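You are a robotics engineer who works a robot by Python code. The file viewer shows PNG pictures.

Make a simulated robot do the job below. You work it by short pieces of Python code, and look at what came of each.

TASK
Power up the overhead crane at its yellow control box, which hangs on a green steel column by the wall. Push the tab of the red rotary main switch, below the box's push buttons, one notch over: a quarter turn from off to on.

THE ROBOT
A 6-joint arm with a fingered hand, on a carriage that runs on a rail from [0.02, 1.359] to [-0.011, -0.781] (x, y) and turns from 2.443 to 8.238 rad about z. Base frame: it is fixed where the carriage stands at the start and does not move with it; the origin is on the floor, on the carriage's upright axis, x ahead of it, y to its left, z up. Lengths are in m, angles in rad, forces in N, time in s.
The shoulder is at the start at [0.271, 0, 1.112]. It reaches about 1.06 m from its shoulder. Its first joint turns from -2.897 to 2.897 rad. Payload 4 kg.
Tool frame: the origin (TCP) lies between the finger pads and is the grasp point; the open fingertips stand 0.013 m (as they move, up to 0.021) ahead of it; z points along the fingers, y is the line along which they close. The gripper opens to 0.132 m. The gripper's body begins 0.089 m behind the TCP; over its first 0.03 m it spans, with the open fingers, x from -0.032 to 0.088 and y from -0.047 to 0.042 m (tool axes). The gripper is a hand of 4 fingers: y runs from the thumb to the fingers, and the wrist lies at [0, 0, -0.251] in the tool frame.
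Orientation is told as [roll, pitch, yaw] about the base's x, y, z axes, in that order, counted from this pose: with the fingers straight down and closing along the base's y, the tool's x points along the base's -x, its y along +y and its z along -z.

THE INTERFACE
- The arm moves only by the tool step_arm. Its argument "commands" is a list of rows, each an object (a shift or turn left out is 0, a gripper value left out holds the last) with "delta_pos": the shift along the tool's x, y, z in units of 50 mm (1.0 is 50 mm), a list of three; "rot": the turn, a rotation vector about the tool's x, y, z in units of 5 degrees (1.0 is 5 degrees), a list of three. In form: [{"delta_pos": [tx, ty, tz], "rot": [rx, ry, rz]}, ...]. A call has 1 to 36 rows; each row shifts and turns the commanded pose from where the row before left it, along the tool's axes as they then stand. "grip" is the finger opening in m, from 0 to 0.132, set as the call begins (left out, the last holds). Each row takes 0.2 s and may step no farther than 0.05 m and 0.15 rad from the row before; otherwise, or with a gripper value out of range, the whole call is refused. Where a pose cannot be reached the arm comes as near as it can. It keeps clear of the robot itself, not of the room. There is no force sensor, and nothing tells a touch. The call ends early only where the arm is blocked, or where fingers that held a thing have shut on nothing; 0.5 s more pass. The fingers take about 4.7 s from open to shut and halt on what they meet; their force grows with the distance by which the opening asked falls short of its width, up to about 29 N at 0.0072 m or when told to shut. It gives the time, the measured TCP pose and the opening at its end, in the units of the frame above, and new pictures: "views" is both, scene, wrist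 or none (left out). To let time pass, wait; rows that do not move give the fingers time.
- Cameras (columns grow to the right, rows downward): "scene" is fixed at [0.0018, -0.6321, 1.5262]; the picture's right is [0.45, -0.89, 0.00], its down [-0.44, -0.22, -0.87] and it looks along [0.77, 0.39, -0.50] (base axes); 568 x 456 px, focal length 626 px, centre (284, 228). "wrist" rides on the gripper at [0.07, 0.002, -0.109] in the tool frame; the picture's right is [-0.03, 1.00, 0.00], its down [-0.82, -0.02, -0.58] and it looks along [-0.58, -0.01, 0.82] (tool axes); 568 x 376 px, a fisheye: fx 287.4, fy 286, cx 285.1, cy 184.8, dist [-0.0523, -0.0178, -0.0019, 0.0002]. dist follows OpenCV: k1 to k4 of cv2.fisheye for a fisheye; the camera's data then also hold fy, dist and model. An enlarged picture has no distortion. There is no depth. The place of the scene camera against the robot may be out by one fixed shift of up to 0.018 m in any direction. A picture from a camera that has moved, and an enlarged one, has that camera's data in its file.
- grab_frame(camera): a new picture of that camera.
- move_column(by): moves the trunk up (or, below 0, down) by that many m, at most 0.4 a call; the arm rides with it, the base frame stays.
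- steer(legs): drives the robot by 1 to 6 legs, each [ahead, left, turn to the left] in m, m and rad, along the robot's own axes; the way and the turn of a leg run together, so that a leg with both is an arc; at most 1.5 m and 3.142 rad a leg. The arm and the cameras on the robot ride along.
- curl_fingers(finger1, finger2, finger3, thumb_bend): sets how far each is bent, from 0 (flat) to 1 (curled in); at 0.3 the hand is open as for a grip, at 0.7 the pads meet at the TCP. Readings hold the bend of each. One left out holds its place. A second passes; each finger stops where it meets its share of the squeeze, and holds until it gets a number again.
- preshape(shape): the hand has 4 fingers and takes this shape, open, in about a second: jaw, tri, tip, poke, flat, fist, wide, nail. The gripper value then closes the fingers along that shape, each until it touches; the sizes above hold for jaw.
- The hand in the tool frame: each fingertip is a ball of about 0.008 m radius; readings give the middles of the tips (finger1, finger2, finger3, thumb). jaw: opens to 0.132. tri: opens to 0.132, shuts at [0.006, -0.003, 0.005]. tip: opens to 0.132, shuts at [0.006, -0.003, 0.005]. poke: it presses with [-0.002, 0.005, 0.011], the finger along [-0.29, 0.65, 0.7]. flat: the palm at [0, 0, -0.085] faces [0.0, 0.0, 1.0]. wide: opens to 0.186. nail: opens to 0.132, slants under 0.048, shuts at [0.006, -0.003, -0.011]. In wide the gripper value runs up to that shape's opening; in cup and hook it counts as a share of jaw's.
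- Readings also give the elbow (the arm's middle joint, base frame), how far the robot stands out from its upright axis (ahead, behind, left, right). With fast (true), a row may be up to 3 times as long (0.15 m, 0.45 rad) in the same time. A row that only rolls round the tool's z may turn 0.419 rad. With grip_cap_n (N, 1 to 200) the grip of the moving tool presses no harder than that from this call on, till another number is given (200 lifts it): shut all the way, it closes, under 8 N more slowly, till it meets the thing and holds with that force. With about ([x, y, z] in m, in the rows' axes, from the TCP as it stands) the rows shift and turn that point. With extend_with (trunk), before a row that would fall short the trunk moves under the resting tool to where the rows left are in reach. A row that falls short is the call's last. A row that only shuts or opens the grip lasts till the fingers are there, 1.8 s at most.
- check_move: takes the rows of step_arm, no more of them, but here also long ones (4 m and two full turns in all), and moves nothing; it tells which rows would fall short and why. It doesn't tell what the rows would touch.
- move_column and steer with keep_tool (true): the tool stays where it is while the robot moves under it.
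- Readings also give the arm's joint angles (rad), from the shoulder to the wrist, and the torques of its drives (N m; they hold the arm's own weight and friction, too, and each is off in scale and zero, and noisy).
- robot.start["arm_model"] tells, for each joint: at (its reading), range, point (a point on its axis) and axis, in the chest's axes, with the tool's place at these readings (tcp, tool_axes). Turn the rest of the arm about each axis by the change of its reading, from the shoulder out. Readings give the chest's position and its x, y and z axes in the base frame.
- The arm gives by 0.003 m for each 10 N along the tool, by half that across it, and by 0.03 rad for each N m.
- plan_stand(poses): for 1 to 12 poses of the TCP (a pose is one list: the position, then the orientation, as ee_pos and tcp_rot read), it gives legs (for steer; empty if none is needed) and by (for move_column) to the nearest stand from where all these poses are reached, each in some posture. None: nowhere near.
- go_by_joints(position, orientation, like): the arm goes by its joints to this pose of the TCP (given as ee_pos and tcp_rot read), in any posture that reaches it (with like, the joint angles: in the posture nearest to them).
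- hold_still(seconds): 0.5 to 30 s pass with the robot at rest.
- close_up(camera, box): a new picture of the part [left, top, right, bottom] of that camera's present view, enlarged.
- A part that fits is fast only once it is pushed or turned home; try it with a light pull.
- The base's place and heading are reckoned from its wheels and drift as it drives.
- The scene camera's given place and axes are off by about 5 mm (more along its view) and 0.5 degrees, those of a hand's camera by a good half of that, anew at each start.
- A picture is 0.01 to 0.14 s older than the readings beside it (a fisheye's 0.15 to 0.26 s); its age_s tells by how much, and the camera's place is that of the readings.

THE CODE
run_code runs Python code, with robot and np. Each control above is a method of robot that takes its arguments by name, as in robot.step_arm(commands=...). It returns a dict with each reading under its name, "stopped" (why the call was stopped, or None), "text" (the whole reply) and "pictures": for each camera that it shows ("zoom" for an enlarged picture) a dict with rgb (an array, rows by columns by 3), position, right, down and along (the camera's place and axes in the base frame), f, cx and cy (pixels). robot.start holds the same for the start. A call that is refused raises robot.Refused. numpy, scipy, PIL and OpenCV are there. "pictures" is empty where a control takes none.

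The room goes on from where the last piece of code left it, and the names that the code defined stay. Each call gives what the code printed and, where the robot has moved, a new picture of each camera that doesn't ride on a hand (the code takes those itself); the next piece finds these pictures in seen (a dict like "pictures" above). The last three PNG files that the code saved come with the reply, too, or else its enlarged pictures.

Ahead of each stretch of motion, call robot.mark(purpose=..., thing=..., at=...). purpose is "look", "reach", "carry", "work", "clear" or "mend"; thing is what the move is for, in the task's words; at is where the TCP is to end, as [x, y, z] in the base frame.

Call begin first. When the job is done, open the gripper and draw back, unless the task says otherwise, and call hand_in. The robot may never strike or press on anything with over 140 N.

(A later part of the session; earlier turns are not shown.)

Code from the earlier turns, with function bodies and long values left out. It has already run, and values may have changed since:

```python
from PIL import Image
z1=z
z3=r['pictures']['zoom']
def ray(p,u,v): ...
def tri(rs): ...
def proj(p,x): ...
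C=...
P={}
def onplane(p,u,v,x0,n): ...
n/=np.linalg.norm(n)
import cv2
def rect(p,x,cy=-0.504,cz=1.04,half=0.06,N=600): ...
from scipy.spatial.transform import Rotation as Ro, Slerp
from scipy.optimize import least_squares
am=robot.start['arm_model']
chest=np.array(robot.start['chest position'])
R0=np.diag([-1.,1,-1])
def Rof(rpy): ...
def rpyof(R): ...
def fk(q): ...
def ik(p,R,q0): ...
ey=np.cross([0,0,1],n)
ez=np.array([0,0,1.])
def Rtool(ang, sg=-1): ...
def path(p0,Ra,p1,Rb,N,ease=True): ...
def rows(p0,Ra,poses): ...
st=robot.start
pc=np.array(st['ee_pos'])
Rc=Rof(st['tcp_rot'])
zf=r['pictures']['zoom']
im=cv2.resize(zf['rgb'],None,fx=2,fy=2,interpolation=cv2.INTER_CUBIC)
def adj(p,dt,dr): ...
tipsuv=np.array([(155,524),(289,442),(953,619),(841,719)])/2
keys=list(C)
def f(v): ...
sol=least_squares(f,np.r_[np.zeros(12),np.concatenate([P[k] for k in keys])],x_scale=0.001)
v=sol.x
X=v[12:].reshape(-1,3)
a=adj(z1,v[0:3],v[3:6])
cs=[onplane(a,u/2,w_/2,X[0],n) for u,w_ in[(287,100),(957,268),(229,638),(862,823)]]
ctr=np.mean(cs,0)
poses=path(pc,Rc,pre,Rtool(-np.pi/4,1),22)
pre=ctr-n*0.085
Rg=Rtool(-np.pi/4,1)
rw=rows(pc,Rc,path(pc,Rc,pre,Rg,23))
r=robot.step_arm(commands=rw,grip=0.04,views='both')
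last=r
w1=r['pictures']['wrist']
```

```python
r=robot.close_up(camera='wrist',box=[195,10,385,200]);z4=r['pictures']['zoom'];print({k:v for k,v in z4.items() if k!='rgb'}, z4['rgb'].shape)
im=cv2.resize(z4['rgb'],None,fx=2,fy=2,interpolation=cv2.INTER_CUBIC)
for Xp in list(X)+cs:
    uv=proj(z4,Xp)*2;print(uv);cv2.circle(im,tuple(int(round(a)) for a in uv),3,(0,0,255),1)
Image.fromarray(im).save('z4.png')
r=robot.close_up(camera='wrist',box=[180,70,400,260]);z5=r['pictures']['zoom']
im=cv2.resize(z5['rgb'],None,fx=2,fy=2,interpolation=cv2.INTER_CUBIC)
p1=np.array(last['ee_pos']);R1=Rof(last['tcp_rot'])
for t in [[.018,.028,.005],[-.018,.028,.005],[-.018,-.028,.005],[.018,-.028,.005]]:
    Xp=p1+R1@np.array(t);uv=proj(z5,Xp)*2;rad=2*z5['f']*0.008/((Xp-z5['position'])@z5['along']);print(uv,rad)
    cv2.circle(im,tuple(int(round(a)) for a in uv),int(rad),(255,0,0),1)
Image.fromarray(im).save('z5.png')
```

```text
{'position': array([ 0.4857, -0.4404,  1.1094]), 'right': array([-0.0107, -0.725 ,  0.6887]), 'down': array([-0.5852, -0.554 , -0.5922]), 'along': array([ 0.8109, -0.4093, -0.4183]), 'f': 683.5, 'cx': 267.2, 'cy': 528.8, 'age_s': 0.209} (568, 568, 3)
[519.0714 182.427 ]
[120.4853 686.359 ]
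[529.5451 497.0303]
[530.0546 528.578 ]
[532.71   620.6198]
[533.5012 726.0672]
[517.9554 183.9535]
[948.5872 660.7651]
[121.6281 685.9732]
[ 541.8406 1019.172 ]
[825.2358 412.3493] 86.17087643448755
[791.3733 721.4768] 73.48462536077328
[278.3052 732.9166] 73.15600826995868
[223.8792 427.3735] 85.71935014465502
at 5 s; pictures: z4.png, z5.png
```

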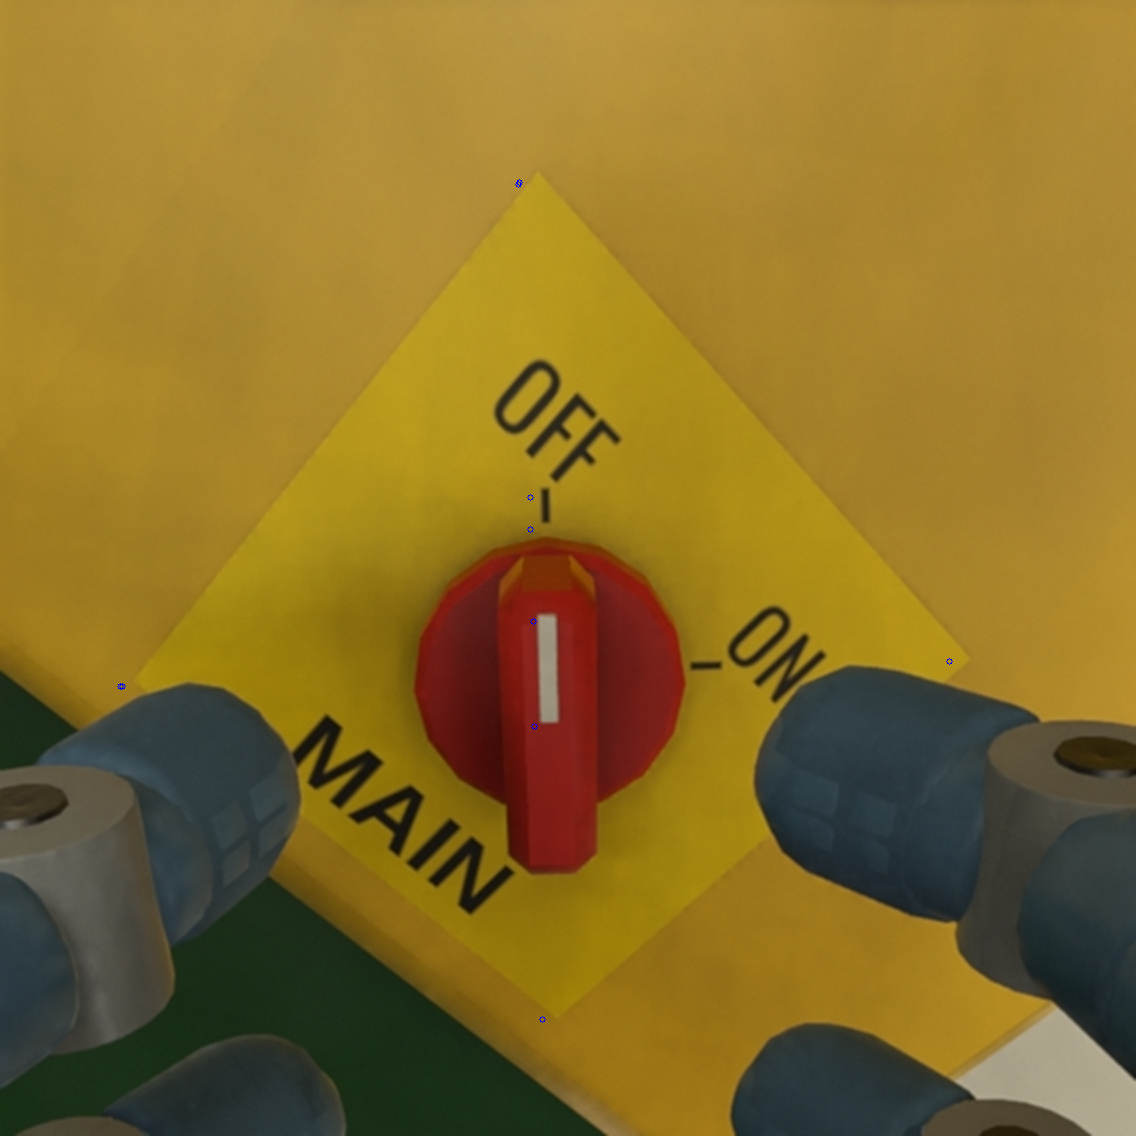

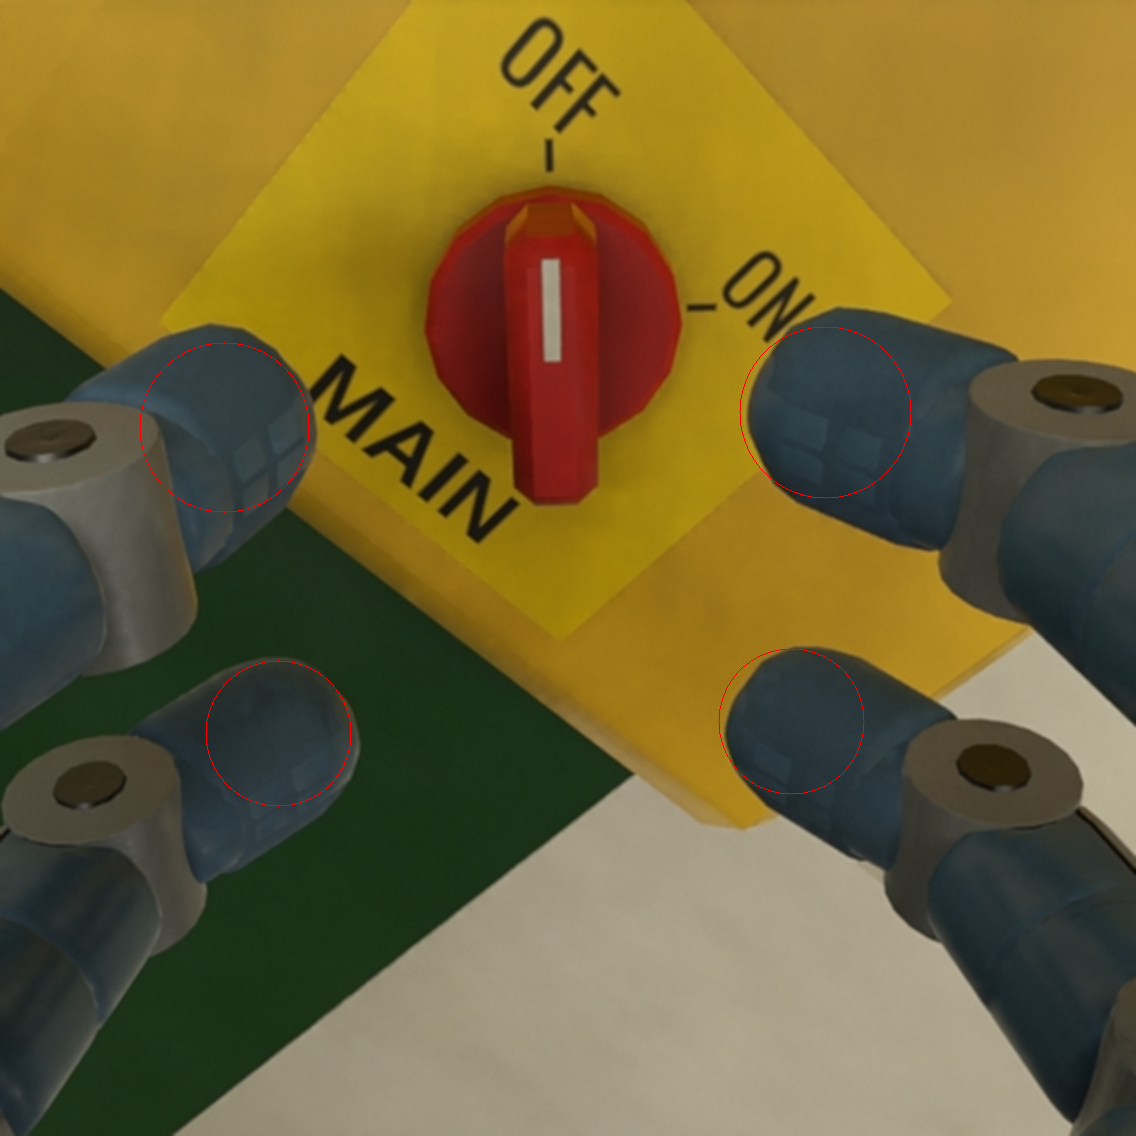

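```python
obs={'z1':{'TL':(287,100),'TR':(957,268),'BL':(229,638),'BR':(862,823),'to':(459,315),'ti':(479,340),'no':(727,386),'ni':(701,400),'so':(425,479),'si':(488,561)},
'z3':{'TL':(859,823),'BL':(1073,216),'to':(699,624),'ti':(683,603),'ni':(426,604),'so':(596,408),'si':(544,339)},
'z4':{'TL':(539,171),'TR':(971,659),'BL':(135,680),'BR':(557,1019),'to':(545,489),'ti':(546,522),'no':(721,665),'ni':(692,666),'so':(547,615),'si':(549,722)}}
tip5=np.array([(832,405),(798,718),(286,730),(230,420)])/2
tl=np.array([[.018,.028,.005],[-.018,.028,.005],[-.018,-.028,.005],[.018,-.028,.005]])
dO=(ez+ey)/2**.5;dN=(ez-ey)/2**.5
def model(m):
    c=m[:3];h,ro,ri,so,si,H=m[3:9]
    return {'TL':c+h*(ez+ey),'TR':c+h*(ez-ey),'BL':c+h*(-ez+ey),'BR':c-h*(ez+ey),'to':c+ro*dO,'ti':c+ri*dO,'no':c+ro*dN,'ni':c+ri*dN,'so':c+so*dO-H*n,'si':c+si*dO-H*n}
def cams(v):
    return {'z1':adj(z1,v[:3],v[3:6]),'zf':adj(zf,v[:3],v[3:6]),'z3':adj(z3,Rc@v[6:9]+v[12:15],Rc@v[9:12]+v[15:18]),'z4':adj(z4,R1@v[6:9],R1@v[9:12]),'z5':adj(z5,R1@v[6:9],R1@v[9:12])}
def f(v):
    res=[v[0:3]/0.010,v[3:6]/0.005,v[6:9]/0.002,v[9:12]/0.004,v[12:15]/0.0007,v[15:18]/0.002]
    cm=cams(v);M=model(v[18:])
    for c,o in obs.items():
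        for k,uv in o.items():res.append((proj(cm[c],M[k])-np.array(uv)/2)/0.8)
    for t,uv in zip(st['fingertips'],tipsuv): res.append((proj(cm['zf'],pc+Rc@np.array(t))-uv)/3)
    for t,uv in zip(tl,tip5): res.append((proj(cm['z5'],p1+R1@t)-uv)/2.5)
    return np.concatenate(res)
sol=least_squares(f,np.r_[np.zeros(18),ctr,.042,.024,.02,.018,.005,.03],x_scale=0.001);v=sol.x
print(sol.cost,v[:18],v[18:],np.sqrt(np.diag(np.linalg.inv(sol.jac.T@sol.jac)))[18:])
ctr2=v[18:21].copy();H=v[26];cm=cams(v);vfit=v.copy()
print('in tool',R1.T@(ctr2-p1))
for k,uv,h in [('far end top',(553,873),H-.0003),('near end',(547,591),H-.003),('side L',(507,850),H-.003),('side R',(597,850),H-.003),('side L2',(499,605),H-.003),('side R2',(596,605),H-.003),('rimL',(416,685),.006),('rimR',(685,680),.006)]:
    print(k,Rg.T@(onplane(cm['z4'],uv[0]/2,uv[1]/2,ctr2-h*n,n)-ctr2))
x,e=tri([ray(cm['z4'],570/2,557/2),ray(cm['z3'],622/2,546/2)]);print('tab foot',Rg.T@(x-ctr2),e)
x,e=tri([ray(cm['z4'],572/2,590/2),ray(cm['z3'],590/2,455/2)]);print('tab end top',Rg.T@(x-ctr2),e)
x,e=tri([ray(cm['z1'],509/2,391/2),ray(cm['z3'],583/2,545/2)]);print('tab foot side',Rg.T@(x-ctr2),e)
```

```text
15.702697108098908 [-0.0052  0.0104  0.0028  0.0044 -0.0059  0.003  -0.0012 -0.0003  0.0007
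  0.0022  0.0026  0.0024 -0.0002 -0.0005 -0.0007  0.0012  0.0011 -0.0018] [ 0.6778 -0.4912  1.0607  0.0424  0.0244  0.0203  0.017   0.0039  0.0298] [0.001  0.0004 0.0005 0.0001 0.0001 0.0001 0.0002 0.0002 0.0002]
in tool [-0.0005  0.0025  0.0852]
far end top [-0.0172 -0.0002 -0.0295]
near end [ 0.0189 -0.0001 -0.0268]
side L [-0.015  -0.0062 -0.0268]
side R [-0.0153  0.0058 -0.0268]
side L2 [ 0.0175 -0.0059 -0.0268]
side R2 [ 0.0171  0.0057 -0.0268]
rimL [ 0.0004 -0.0187 -0.006 ]
rimR [ 0.0001  0.0188 -0.006 ]
tab foot [ 0.0185  0.0031 -0.0109] [0.00012799622591282373, 0.0001279962259124969]
tab end top [ 0.0187  0.0028 -0.0257] [8.330746317505683e-05, 8.330746317477462e-05]
tab foot side [ 0.0163  0.0063 -0.0119] [2.1100793115383743e-05, 2.1100793115264674e-05]
at 5 s; pictures: none, as the robot has not moved
```

```python
pg=ctr2-0.025*n
robot.mark(purpose='reach',thing='tab of the red rotary main switch',at=pg.tolist())
r=robot.step_arm(commands=rows(p1,Rg,path(p1,Rg,pg,Rg,6)),grip=0.026,views='wrist');print(r['text']);last=r
r=robot.close_up(camera='wrist',box=[190,70,380,260]);z6=r['pictures']['zoom']
im=cv2.resize(z6['rgb'],None,fx=2,fy=2,interpolation=cv2.INTER_CUBIC)
p2=np.array(last['ee_pos']);R2=Rof(last['tcp_rot']);c6=adj(z6,R2@vfit[6:9],R2@vfit[9:12])
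for k,Xp in model(vfit[18:]).items():
    uv=proj(c6,Xp)*2;print(k,uv);cv2.circle(im,tuple(int(round(a)) for a in uv),4,(0,255,255),1)
Image.fromarray(im).save('z6.png')
```

```text
t: 6.8
ee_pos: [0.6528, -0.4901, 1.0614]
tcp_rot: [1.568, 0.786, -1.584]
grip_width: 0.0264
shape: jaw
bend: [0.62, 0.62, 0.62, 0.62]
fingertips: [[0.0183, 0.0208, 0.0054], [-0.0179, 0.021, 0.0054], [-0.0182, -0.0212, 0.0049], [0.018, -0.0217, 0.0047]]
joint angles: [1.311, 0.761, 0.0, 1.981, 1.822, 1.464, -1.97]
joint torques: [-0.35, -24.68, 0.52, -4.49, 0.52, 1.12, -0.06]
elbow: [0.3544, -0.3098, 1.3923]
joints allow a turn about the tool's z of: [4.887, -1.047]
trunk travel left (down, up): [-0.428, 0.2]
robot x, y, heading: [0.0007, -0.001, 0.002]
stands out: [0.669, 0.3, 1.591, 1.013]
chest position: [0.2716, 0.0009, 1.1131]
chest axes: [[1.0, 0.0, 0.0], [0.0, 1.0, 0.0], [0.0, 0.0, 1.0]]
TL [ 565.5249 -229.8322]
TR [1204.8384  475.8621]
BL [-30.684  504.3827]
BR [593.4795 938.7508]
to [576.8066 241.775 ]
ti [577.9006 287.5058]
no [834.8692 484.4024]
ni [792.005  485.3919]
so [580.1299 471.9632]
si [583.8249 620.7592]
at 7 s; pictures: scene, z6.png
```

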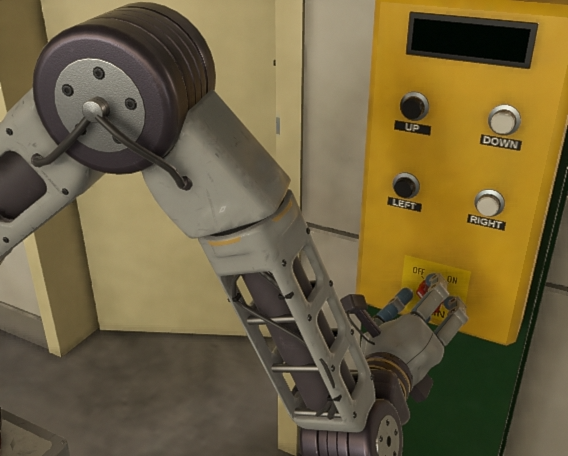

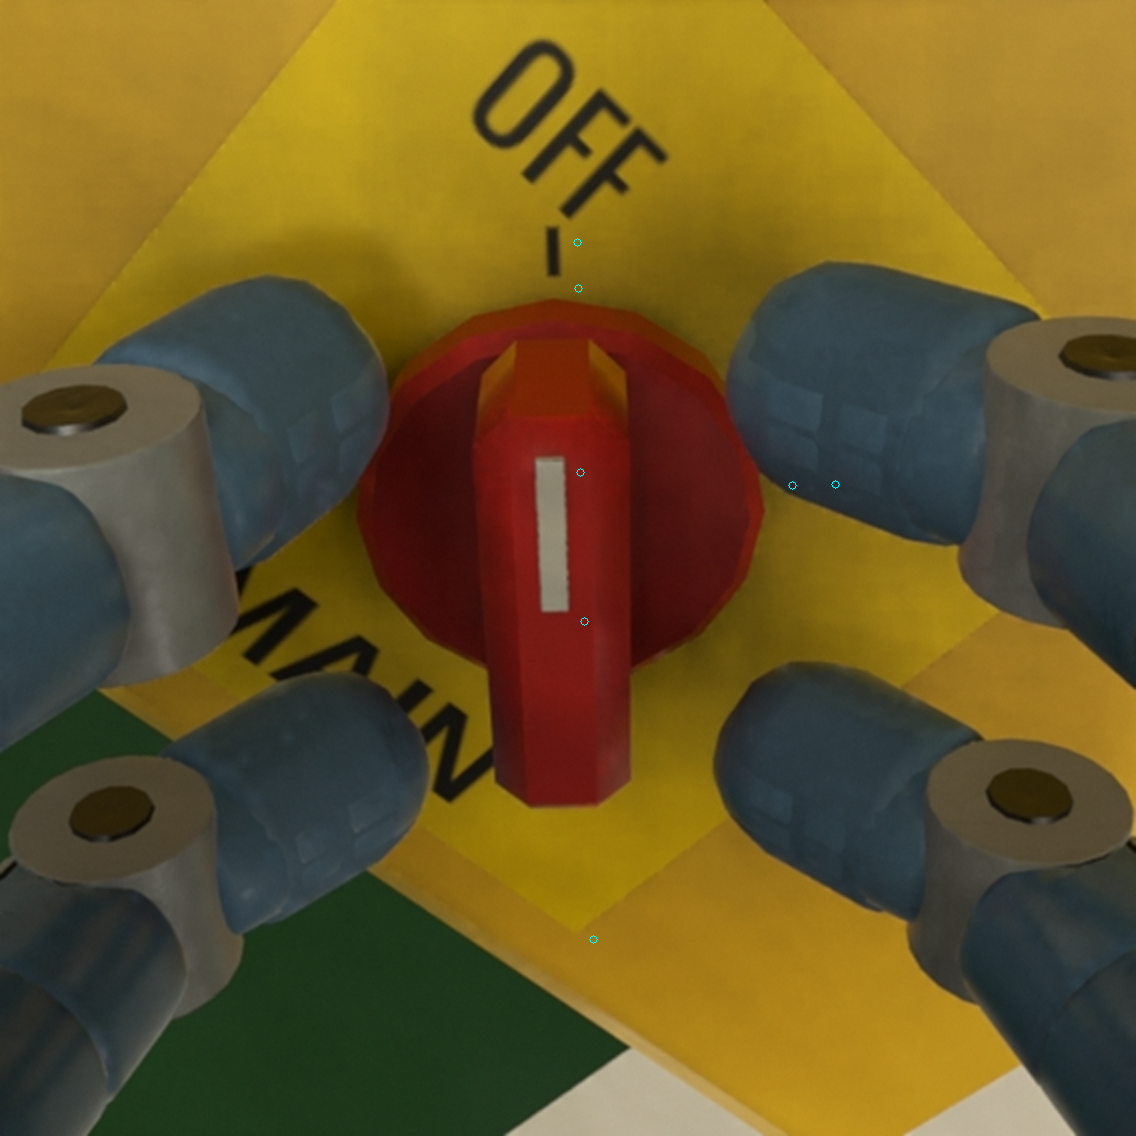

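```python
o6={'to':(552,228),'ti':(553,276),'so':(549,458),'si':(555,611),'BR':(577,932)}
M=model(vfit[18:])
so=least_squares(lambda d:np.concatenate([proj(c6,M[k]+d)-np.array(uv)/2 for k,uv in o6.items()]),np.zeros(3),x_scale=.001)
ax=R2.T@(ctr2+so.x-p2);print(so.x,so.fun,ax)
print(R2.T@(z6['position']-p2),R1.T@(z4['position']-p1),Rc.T@(z3['position']-pc))
print(robot.check_move(commands=[{'rot':[0,0,1.5]}]*12)['text'])
print(Ro.from_matrix(Rg.T@Rtool(np.pi/4,1)).as_rotvec())
```

```text
[-0.0003  0.0025 -0.0006] [-0.3238  0.443  -0.0499 -0.418   0.5986  0.365   0.397  -0.7359 -1.0497
  0.4772] [ 0.0003 -0.0021  0.0247]
[ 0.0694  0.0008 -0.1086] [ 0.068   0.0022 -0.1075] [ 0.0689  0.0023 -0.1078]
every row is in reach
fingertips at the last pose, as now bent (base frame): [[0.658, -0.519, 1.058], [0.658, -0.493, 1.033], [0.659, -0.464, 1.063], [0.658, -0.489, 1.088]]
[0.     0.     1.5708]
at 7 s; pictures: scene
```

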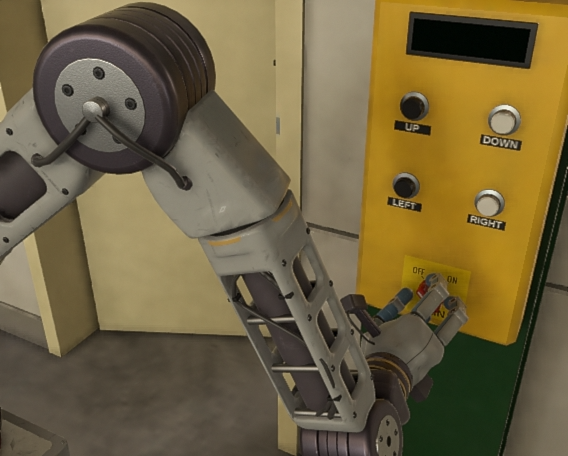

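```python
robot.mark(purpose='reach',thing='tab of the red rotary main switch',at=pg.tolist())
r=robot.step_arm(commands=[{'delta_pos':[-0.0007/0.05,-0.0007/0.05,0]},{}],grip=0.0,grip_cap_n=16);print(r['text']);last=r
r=robot.close_up(camera='wrist',box=[190,70,380,260]);z7=r['pictures']['zoom']
Image.fromarray(z7['rgb']).save('z7.png')
```

```text
t: 8.4
ee_pos: [0.6529, -0.4894, 1.06]
tcp_rot: [1.57, 0.784, -1.584]
grip_width: 0.0081
shape: jaw
bend: [0.68, 0.68, 0.69, 0.68]
fingertips: [[0.0179, 0.0117, 0.005], [-0.0182, 0.0112, 0.0041], [-0.0182, -0.0108, 0.0039], [0.0185, -0.0101, 0.0048]]
joint angles: [1.309, 0.763, 0.0, 1.981, 1.824, 1.464, -1.972]
joint torques: [2.1, -24.16, 0.39, -4.96, 0.59, 1.21, 0.05]
elbow: [0.3529, -0.3107, 1.3911]
joints allow a turn about the tool's z of: [4.887, -1.047]
trunk travel left (down, up): [-0.428, 0.2]
robot x, y, heading: [0.0007, -0.001, 0.002]
stands out: [0.67, 0.3, 1.591, 1.013]
chest position: [0.2716, 0.001, 1.1131]
chest axes: [[1.0, 0.0001, -0.0001], [-0.0001, 1.0, 0.0], [0.0001, 0.0, 1.0]]
at 8 s; pictures: scene, z7.png
```

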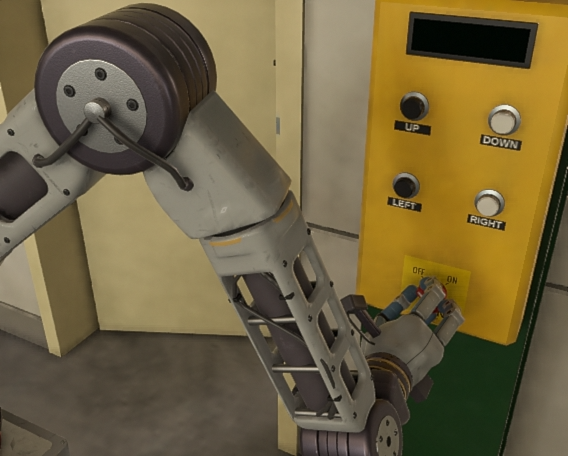

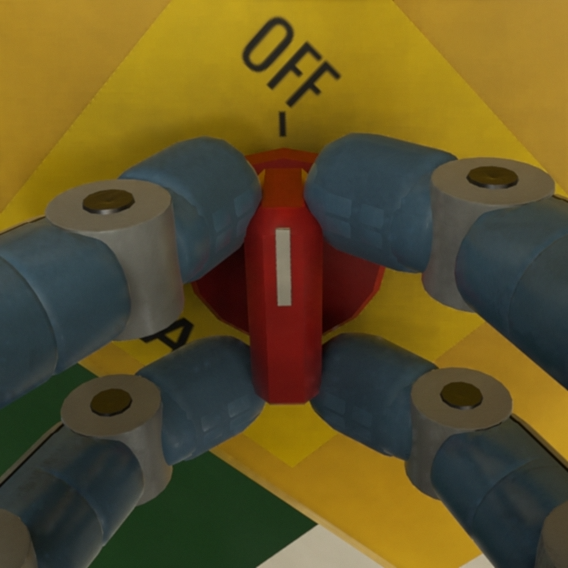

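```python
robot.mark(purpose='work',thing='tab of the red rotary main switch',at=pg.tolist())
steps=[4,7]+[8.5]*8+[7,4];print(sum(steps))
r=robot.step_arm(commands=[{'rot':[0,0,a/5]} for a in steps]);print(r['text']);last=r
r=robot.close_up(camera='wrist',box=[190,70,380,260]);z8=r['pictures']['zoom']
Image.fromarray(z8['rgb']).resize((1136,1136),Image.LANCZOS).save('z8.png')
```

```text
90.0
t: 11.2
ee_pos: [0.6529, -0.4899, 1.0604]
tcp_rot: [-1.577, 0.785, 1.554]
grip_width: 0.0085
shape: jaw
bend: [0.68, 0.68, 0.69, 0.68]
fingertips: [[0.0187, 0.0107, 0.0041], [-0.0182, 0.0112, 0.0041], [-0.0182, -0.0108, 0.0039], [0.0181, -0.011, 0.0047]]
joint angles: [1.307, 0.766, 0.0, 1.977, 1.826, 1.47, -0.4]
joint torques: [2.39, -23.22, 0.47, -4.1, 0.56, 0.22, 0.08]
elbow: [0.3544, -0.314, 1.3883]
joints allow a turn about the tool's z of: [3.316, -2.618]
trunk travel left (down, up): [-0.428, 0.2]
robot x, y, heading: [0.0007, -0.001, 0.002]
stands out: [0.67, 0.3, 1.591, 1.013]
chest position: [0.2715, 0.001, 1.1131]
chest axes: [[1.0, 0.0, 0.0], [0.0, 1.0, -0.0001], [0.0, 0.0001, 1.0]]
at 11 s; pictures: scene, z8.png
```

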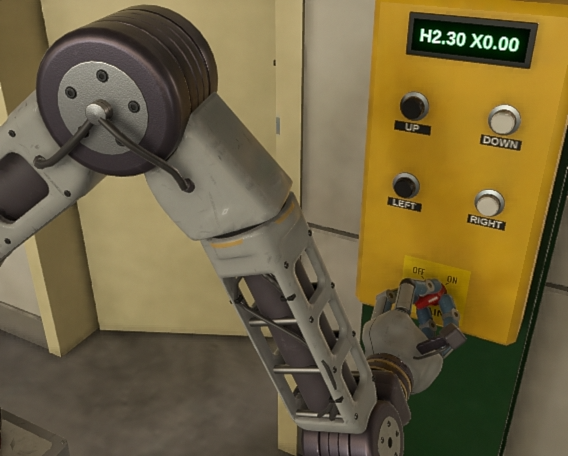

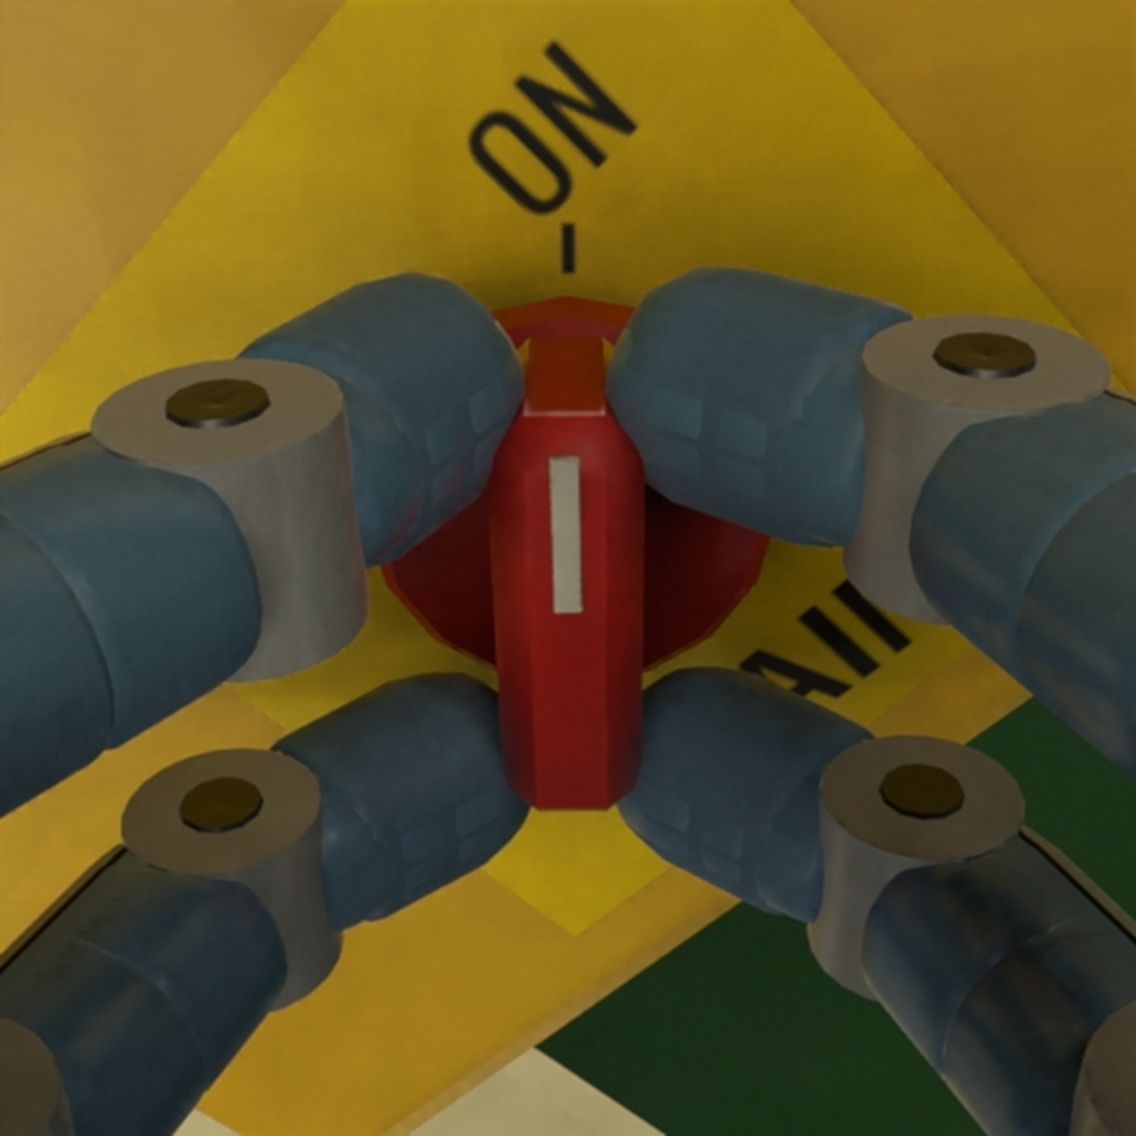

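```python
pb=pg-0.15*n;Re=Rtool(np.pi/4,1)
robot.mark(purpose='clear',thing='tab of the red rotary main switch',at=pb.tolist())
r=robot.step_arm(commands=[{}],grip=0.028);print(r['grip_width'],r['stopped'])
if r['grip_width']>0.02:
    r=robot.step_arm(commands=rows(pg,Re,path(pg,Re,pb,Re,9)),grip=0.08);print(r['text']);last=r
r=robot.close_up(camera='wrist',box=[215,10,355,150]);Image.fromarray(r['pictures']['zoom']['rgb']).save('z9.png')
r=robot.close_up(camera='scene',box=[385,245,480,335]);Image.fromarray(r['pictures']['zoom']['rgb']).save('z10.png')
```

```text
0.0287 None
t: 14.8
ee_pos: [0.5028, -0.4899, 1.0594]
tcp_rot: [-1.575, 0.785, 1.553]
grip_width: 0.0798
shape: jaw
bend: [0.46, 0.46, 0.46, 0.46]
fingertips: [[0.0181, 0.0481, 0.0053], [-0.0184, 0.0483, 0.0055], [-0.0182, -0.0469, 0.0046], [0.0186, -0.0475, 0.0052]]
joint angles: [1.613, 0.745, 0.0, 2.039, 1.545, 1.583, -0.428]
joint torques: [0.32, -23.9, 0.57, -4.14, 0.34, 1.24, -0.02]
elbow: [0.2594, -0.3191, 1.3967]
joints allow a turn about the tool's z of: [3.316, -2.443]
trunk travel left (down, up): [-0.428, 0.2]
robot x, y, heading: [0.0007, -0.001, 0.002]
stands out: [0.519, 0.3, 1.591, 1.013]
chest position: [0.2716, 0.0009, 1.1131]
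chest axes: [[1.0, 0.0, 0.0], [0.0, 1.0, 0.0], [0.0, 0.0, 1.0]]
at 15 s; pictures: scene, z9.png, z10.png
```

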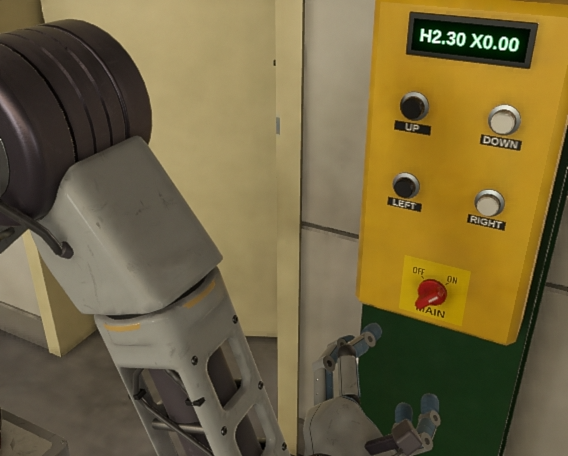

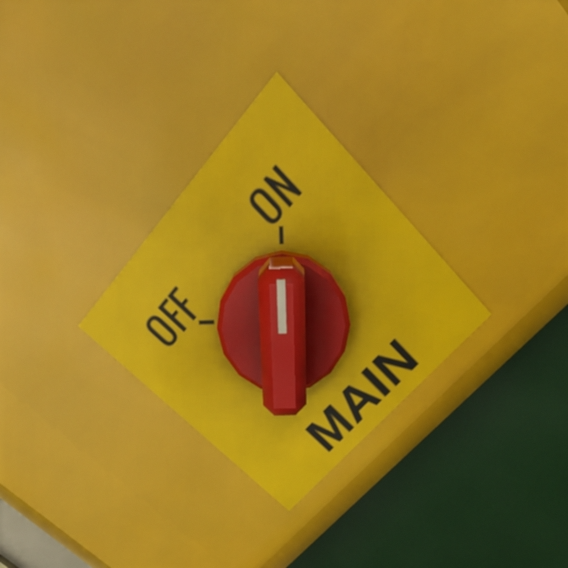

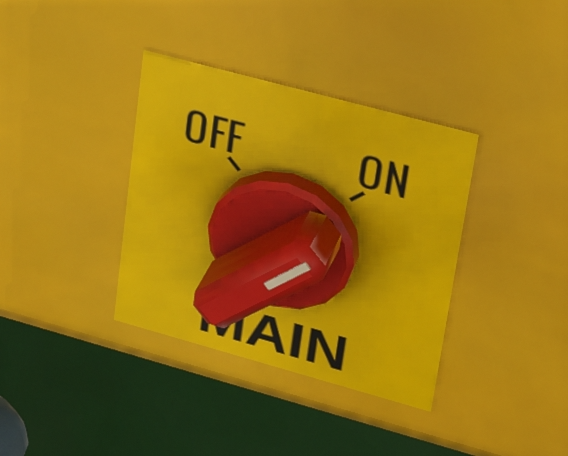

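Request:
hand_in()

```text
Handed in.
```

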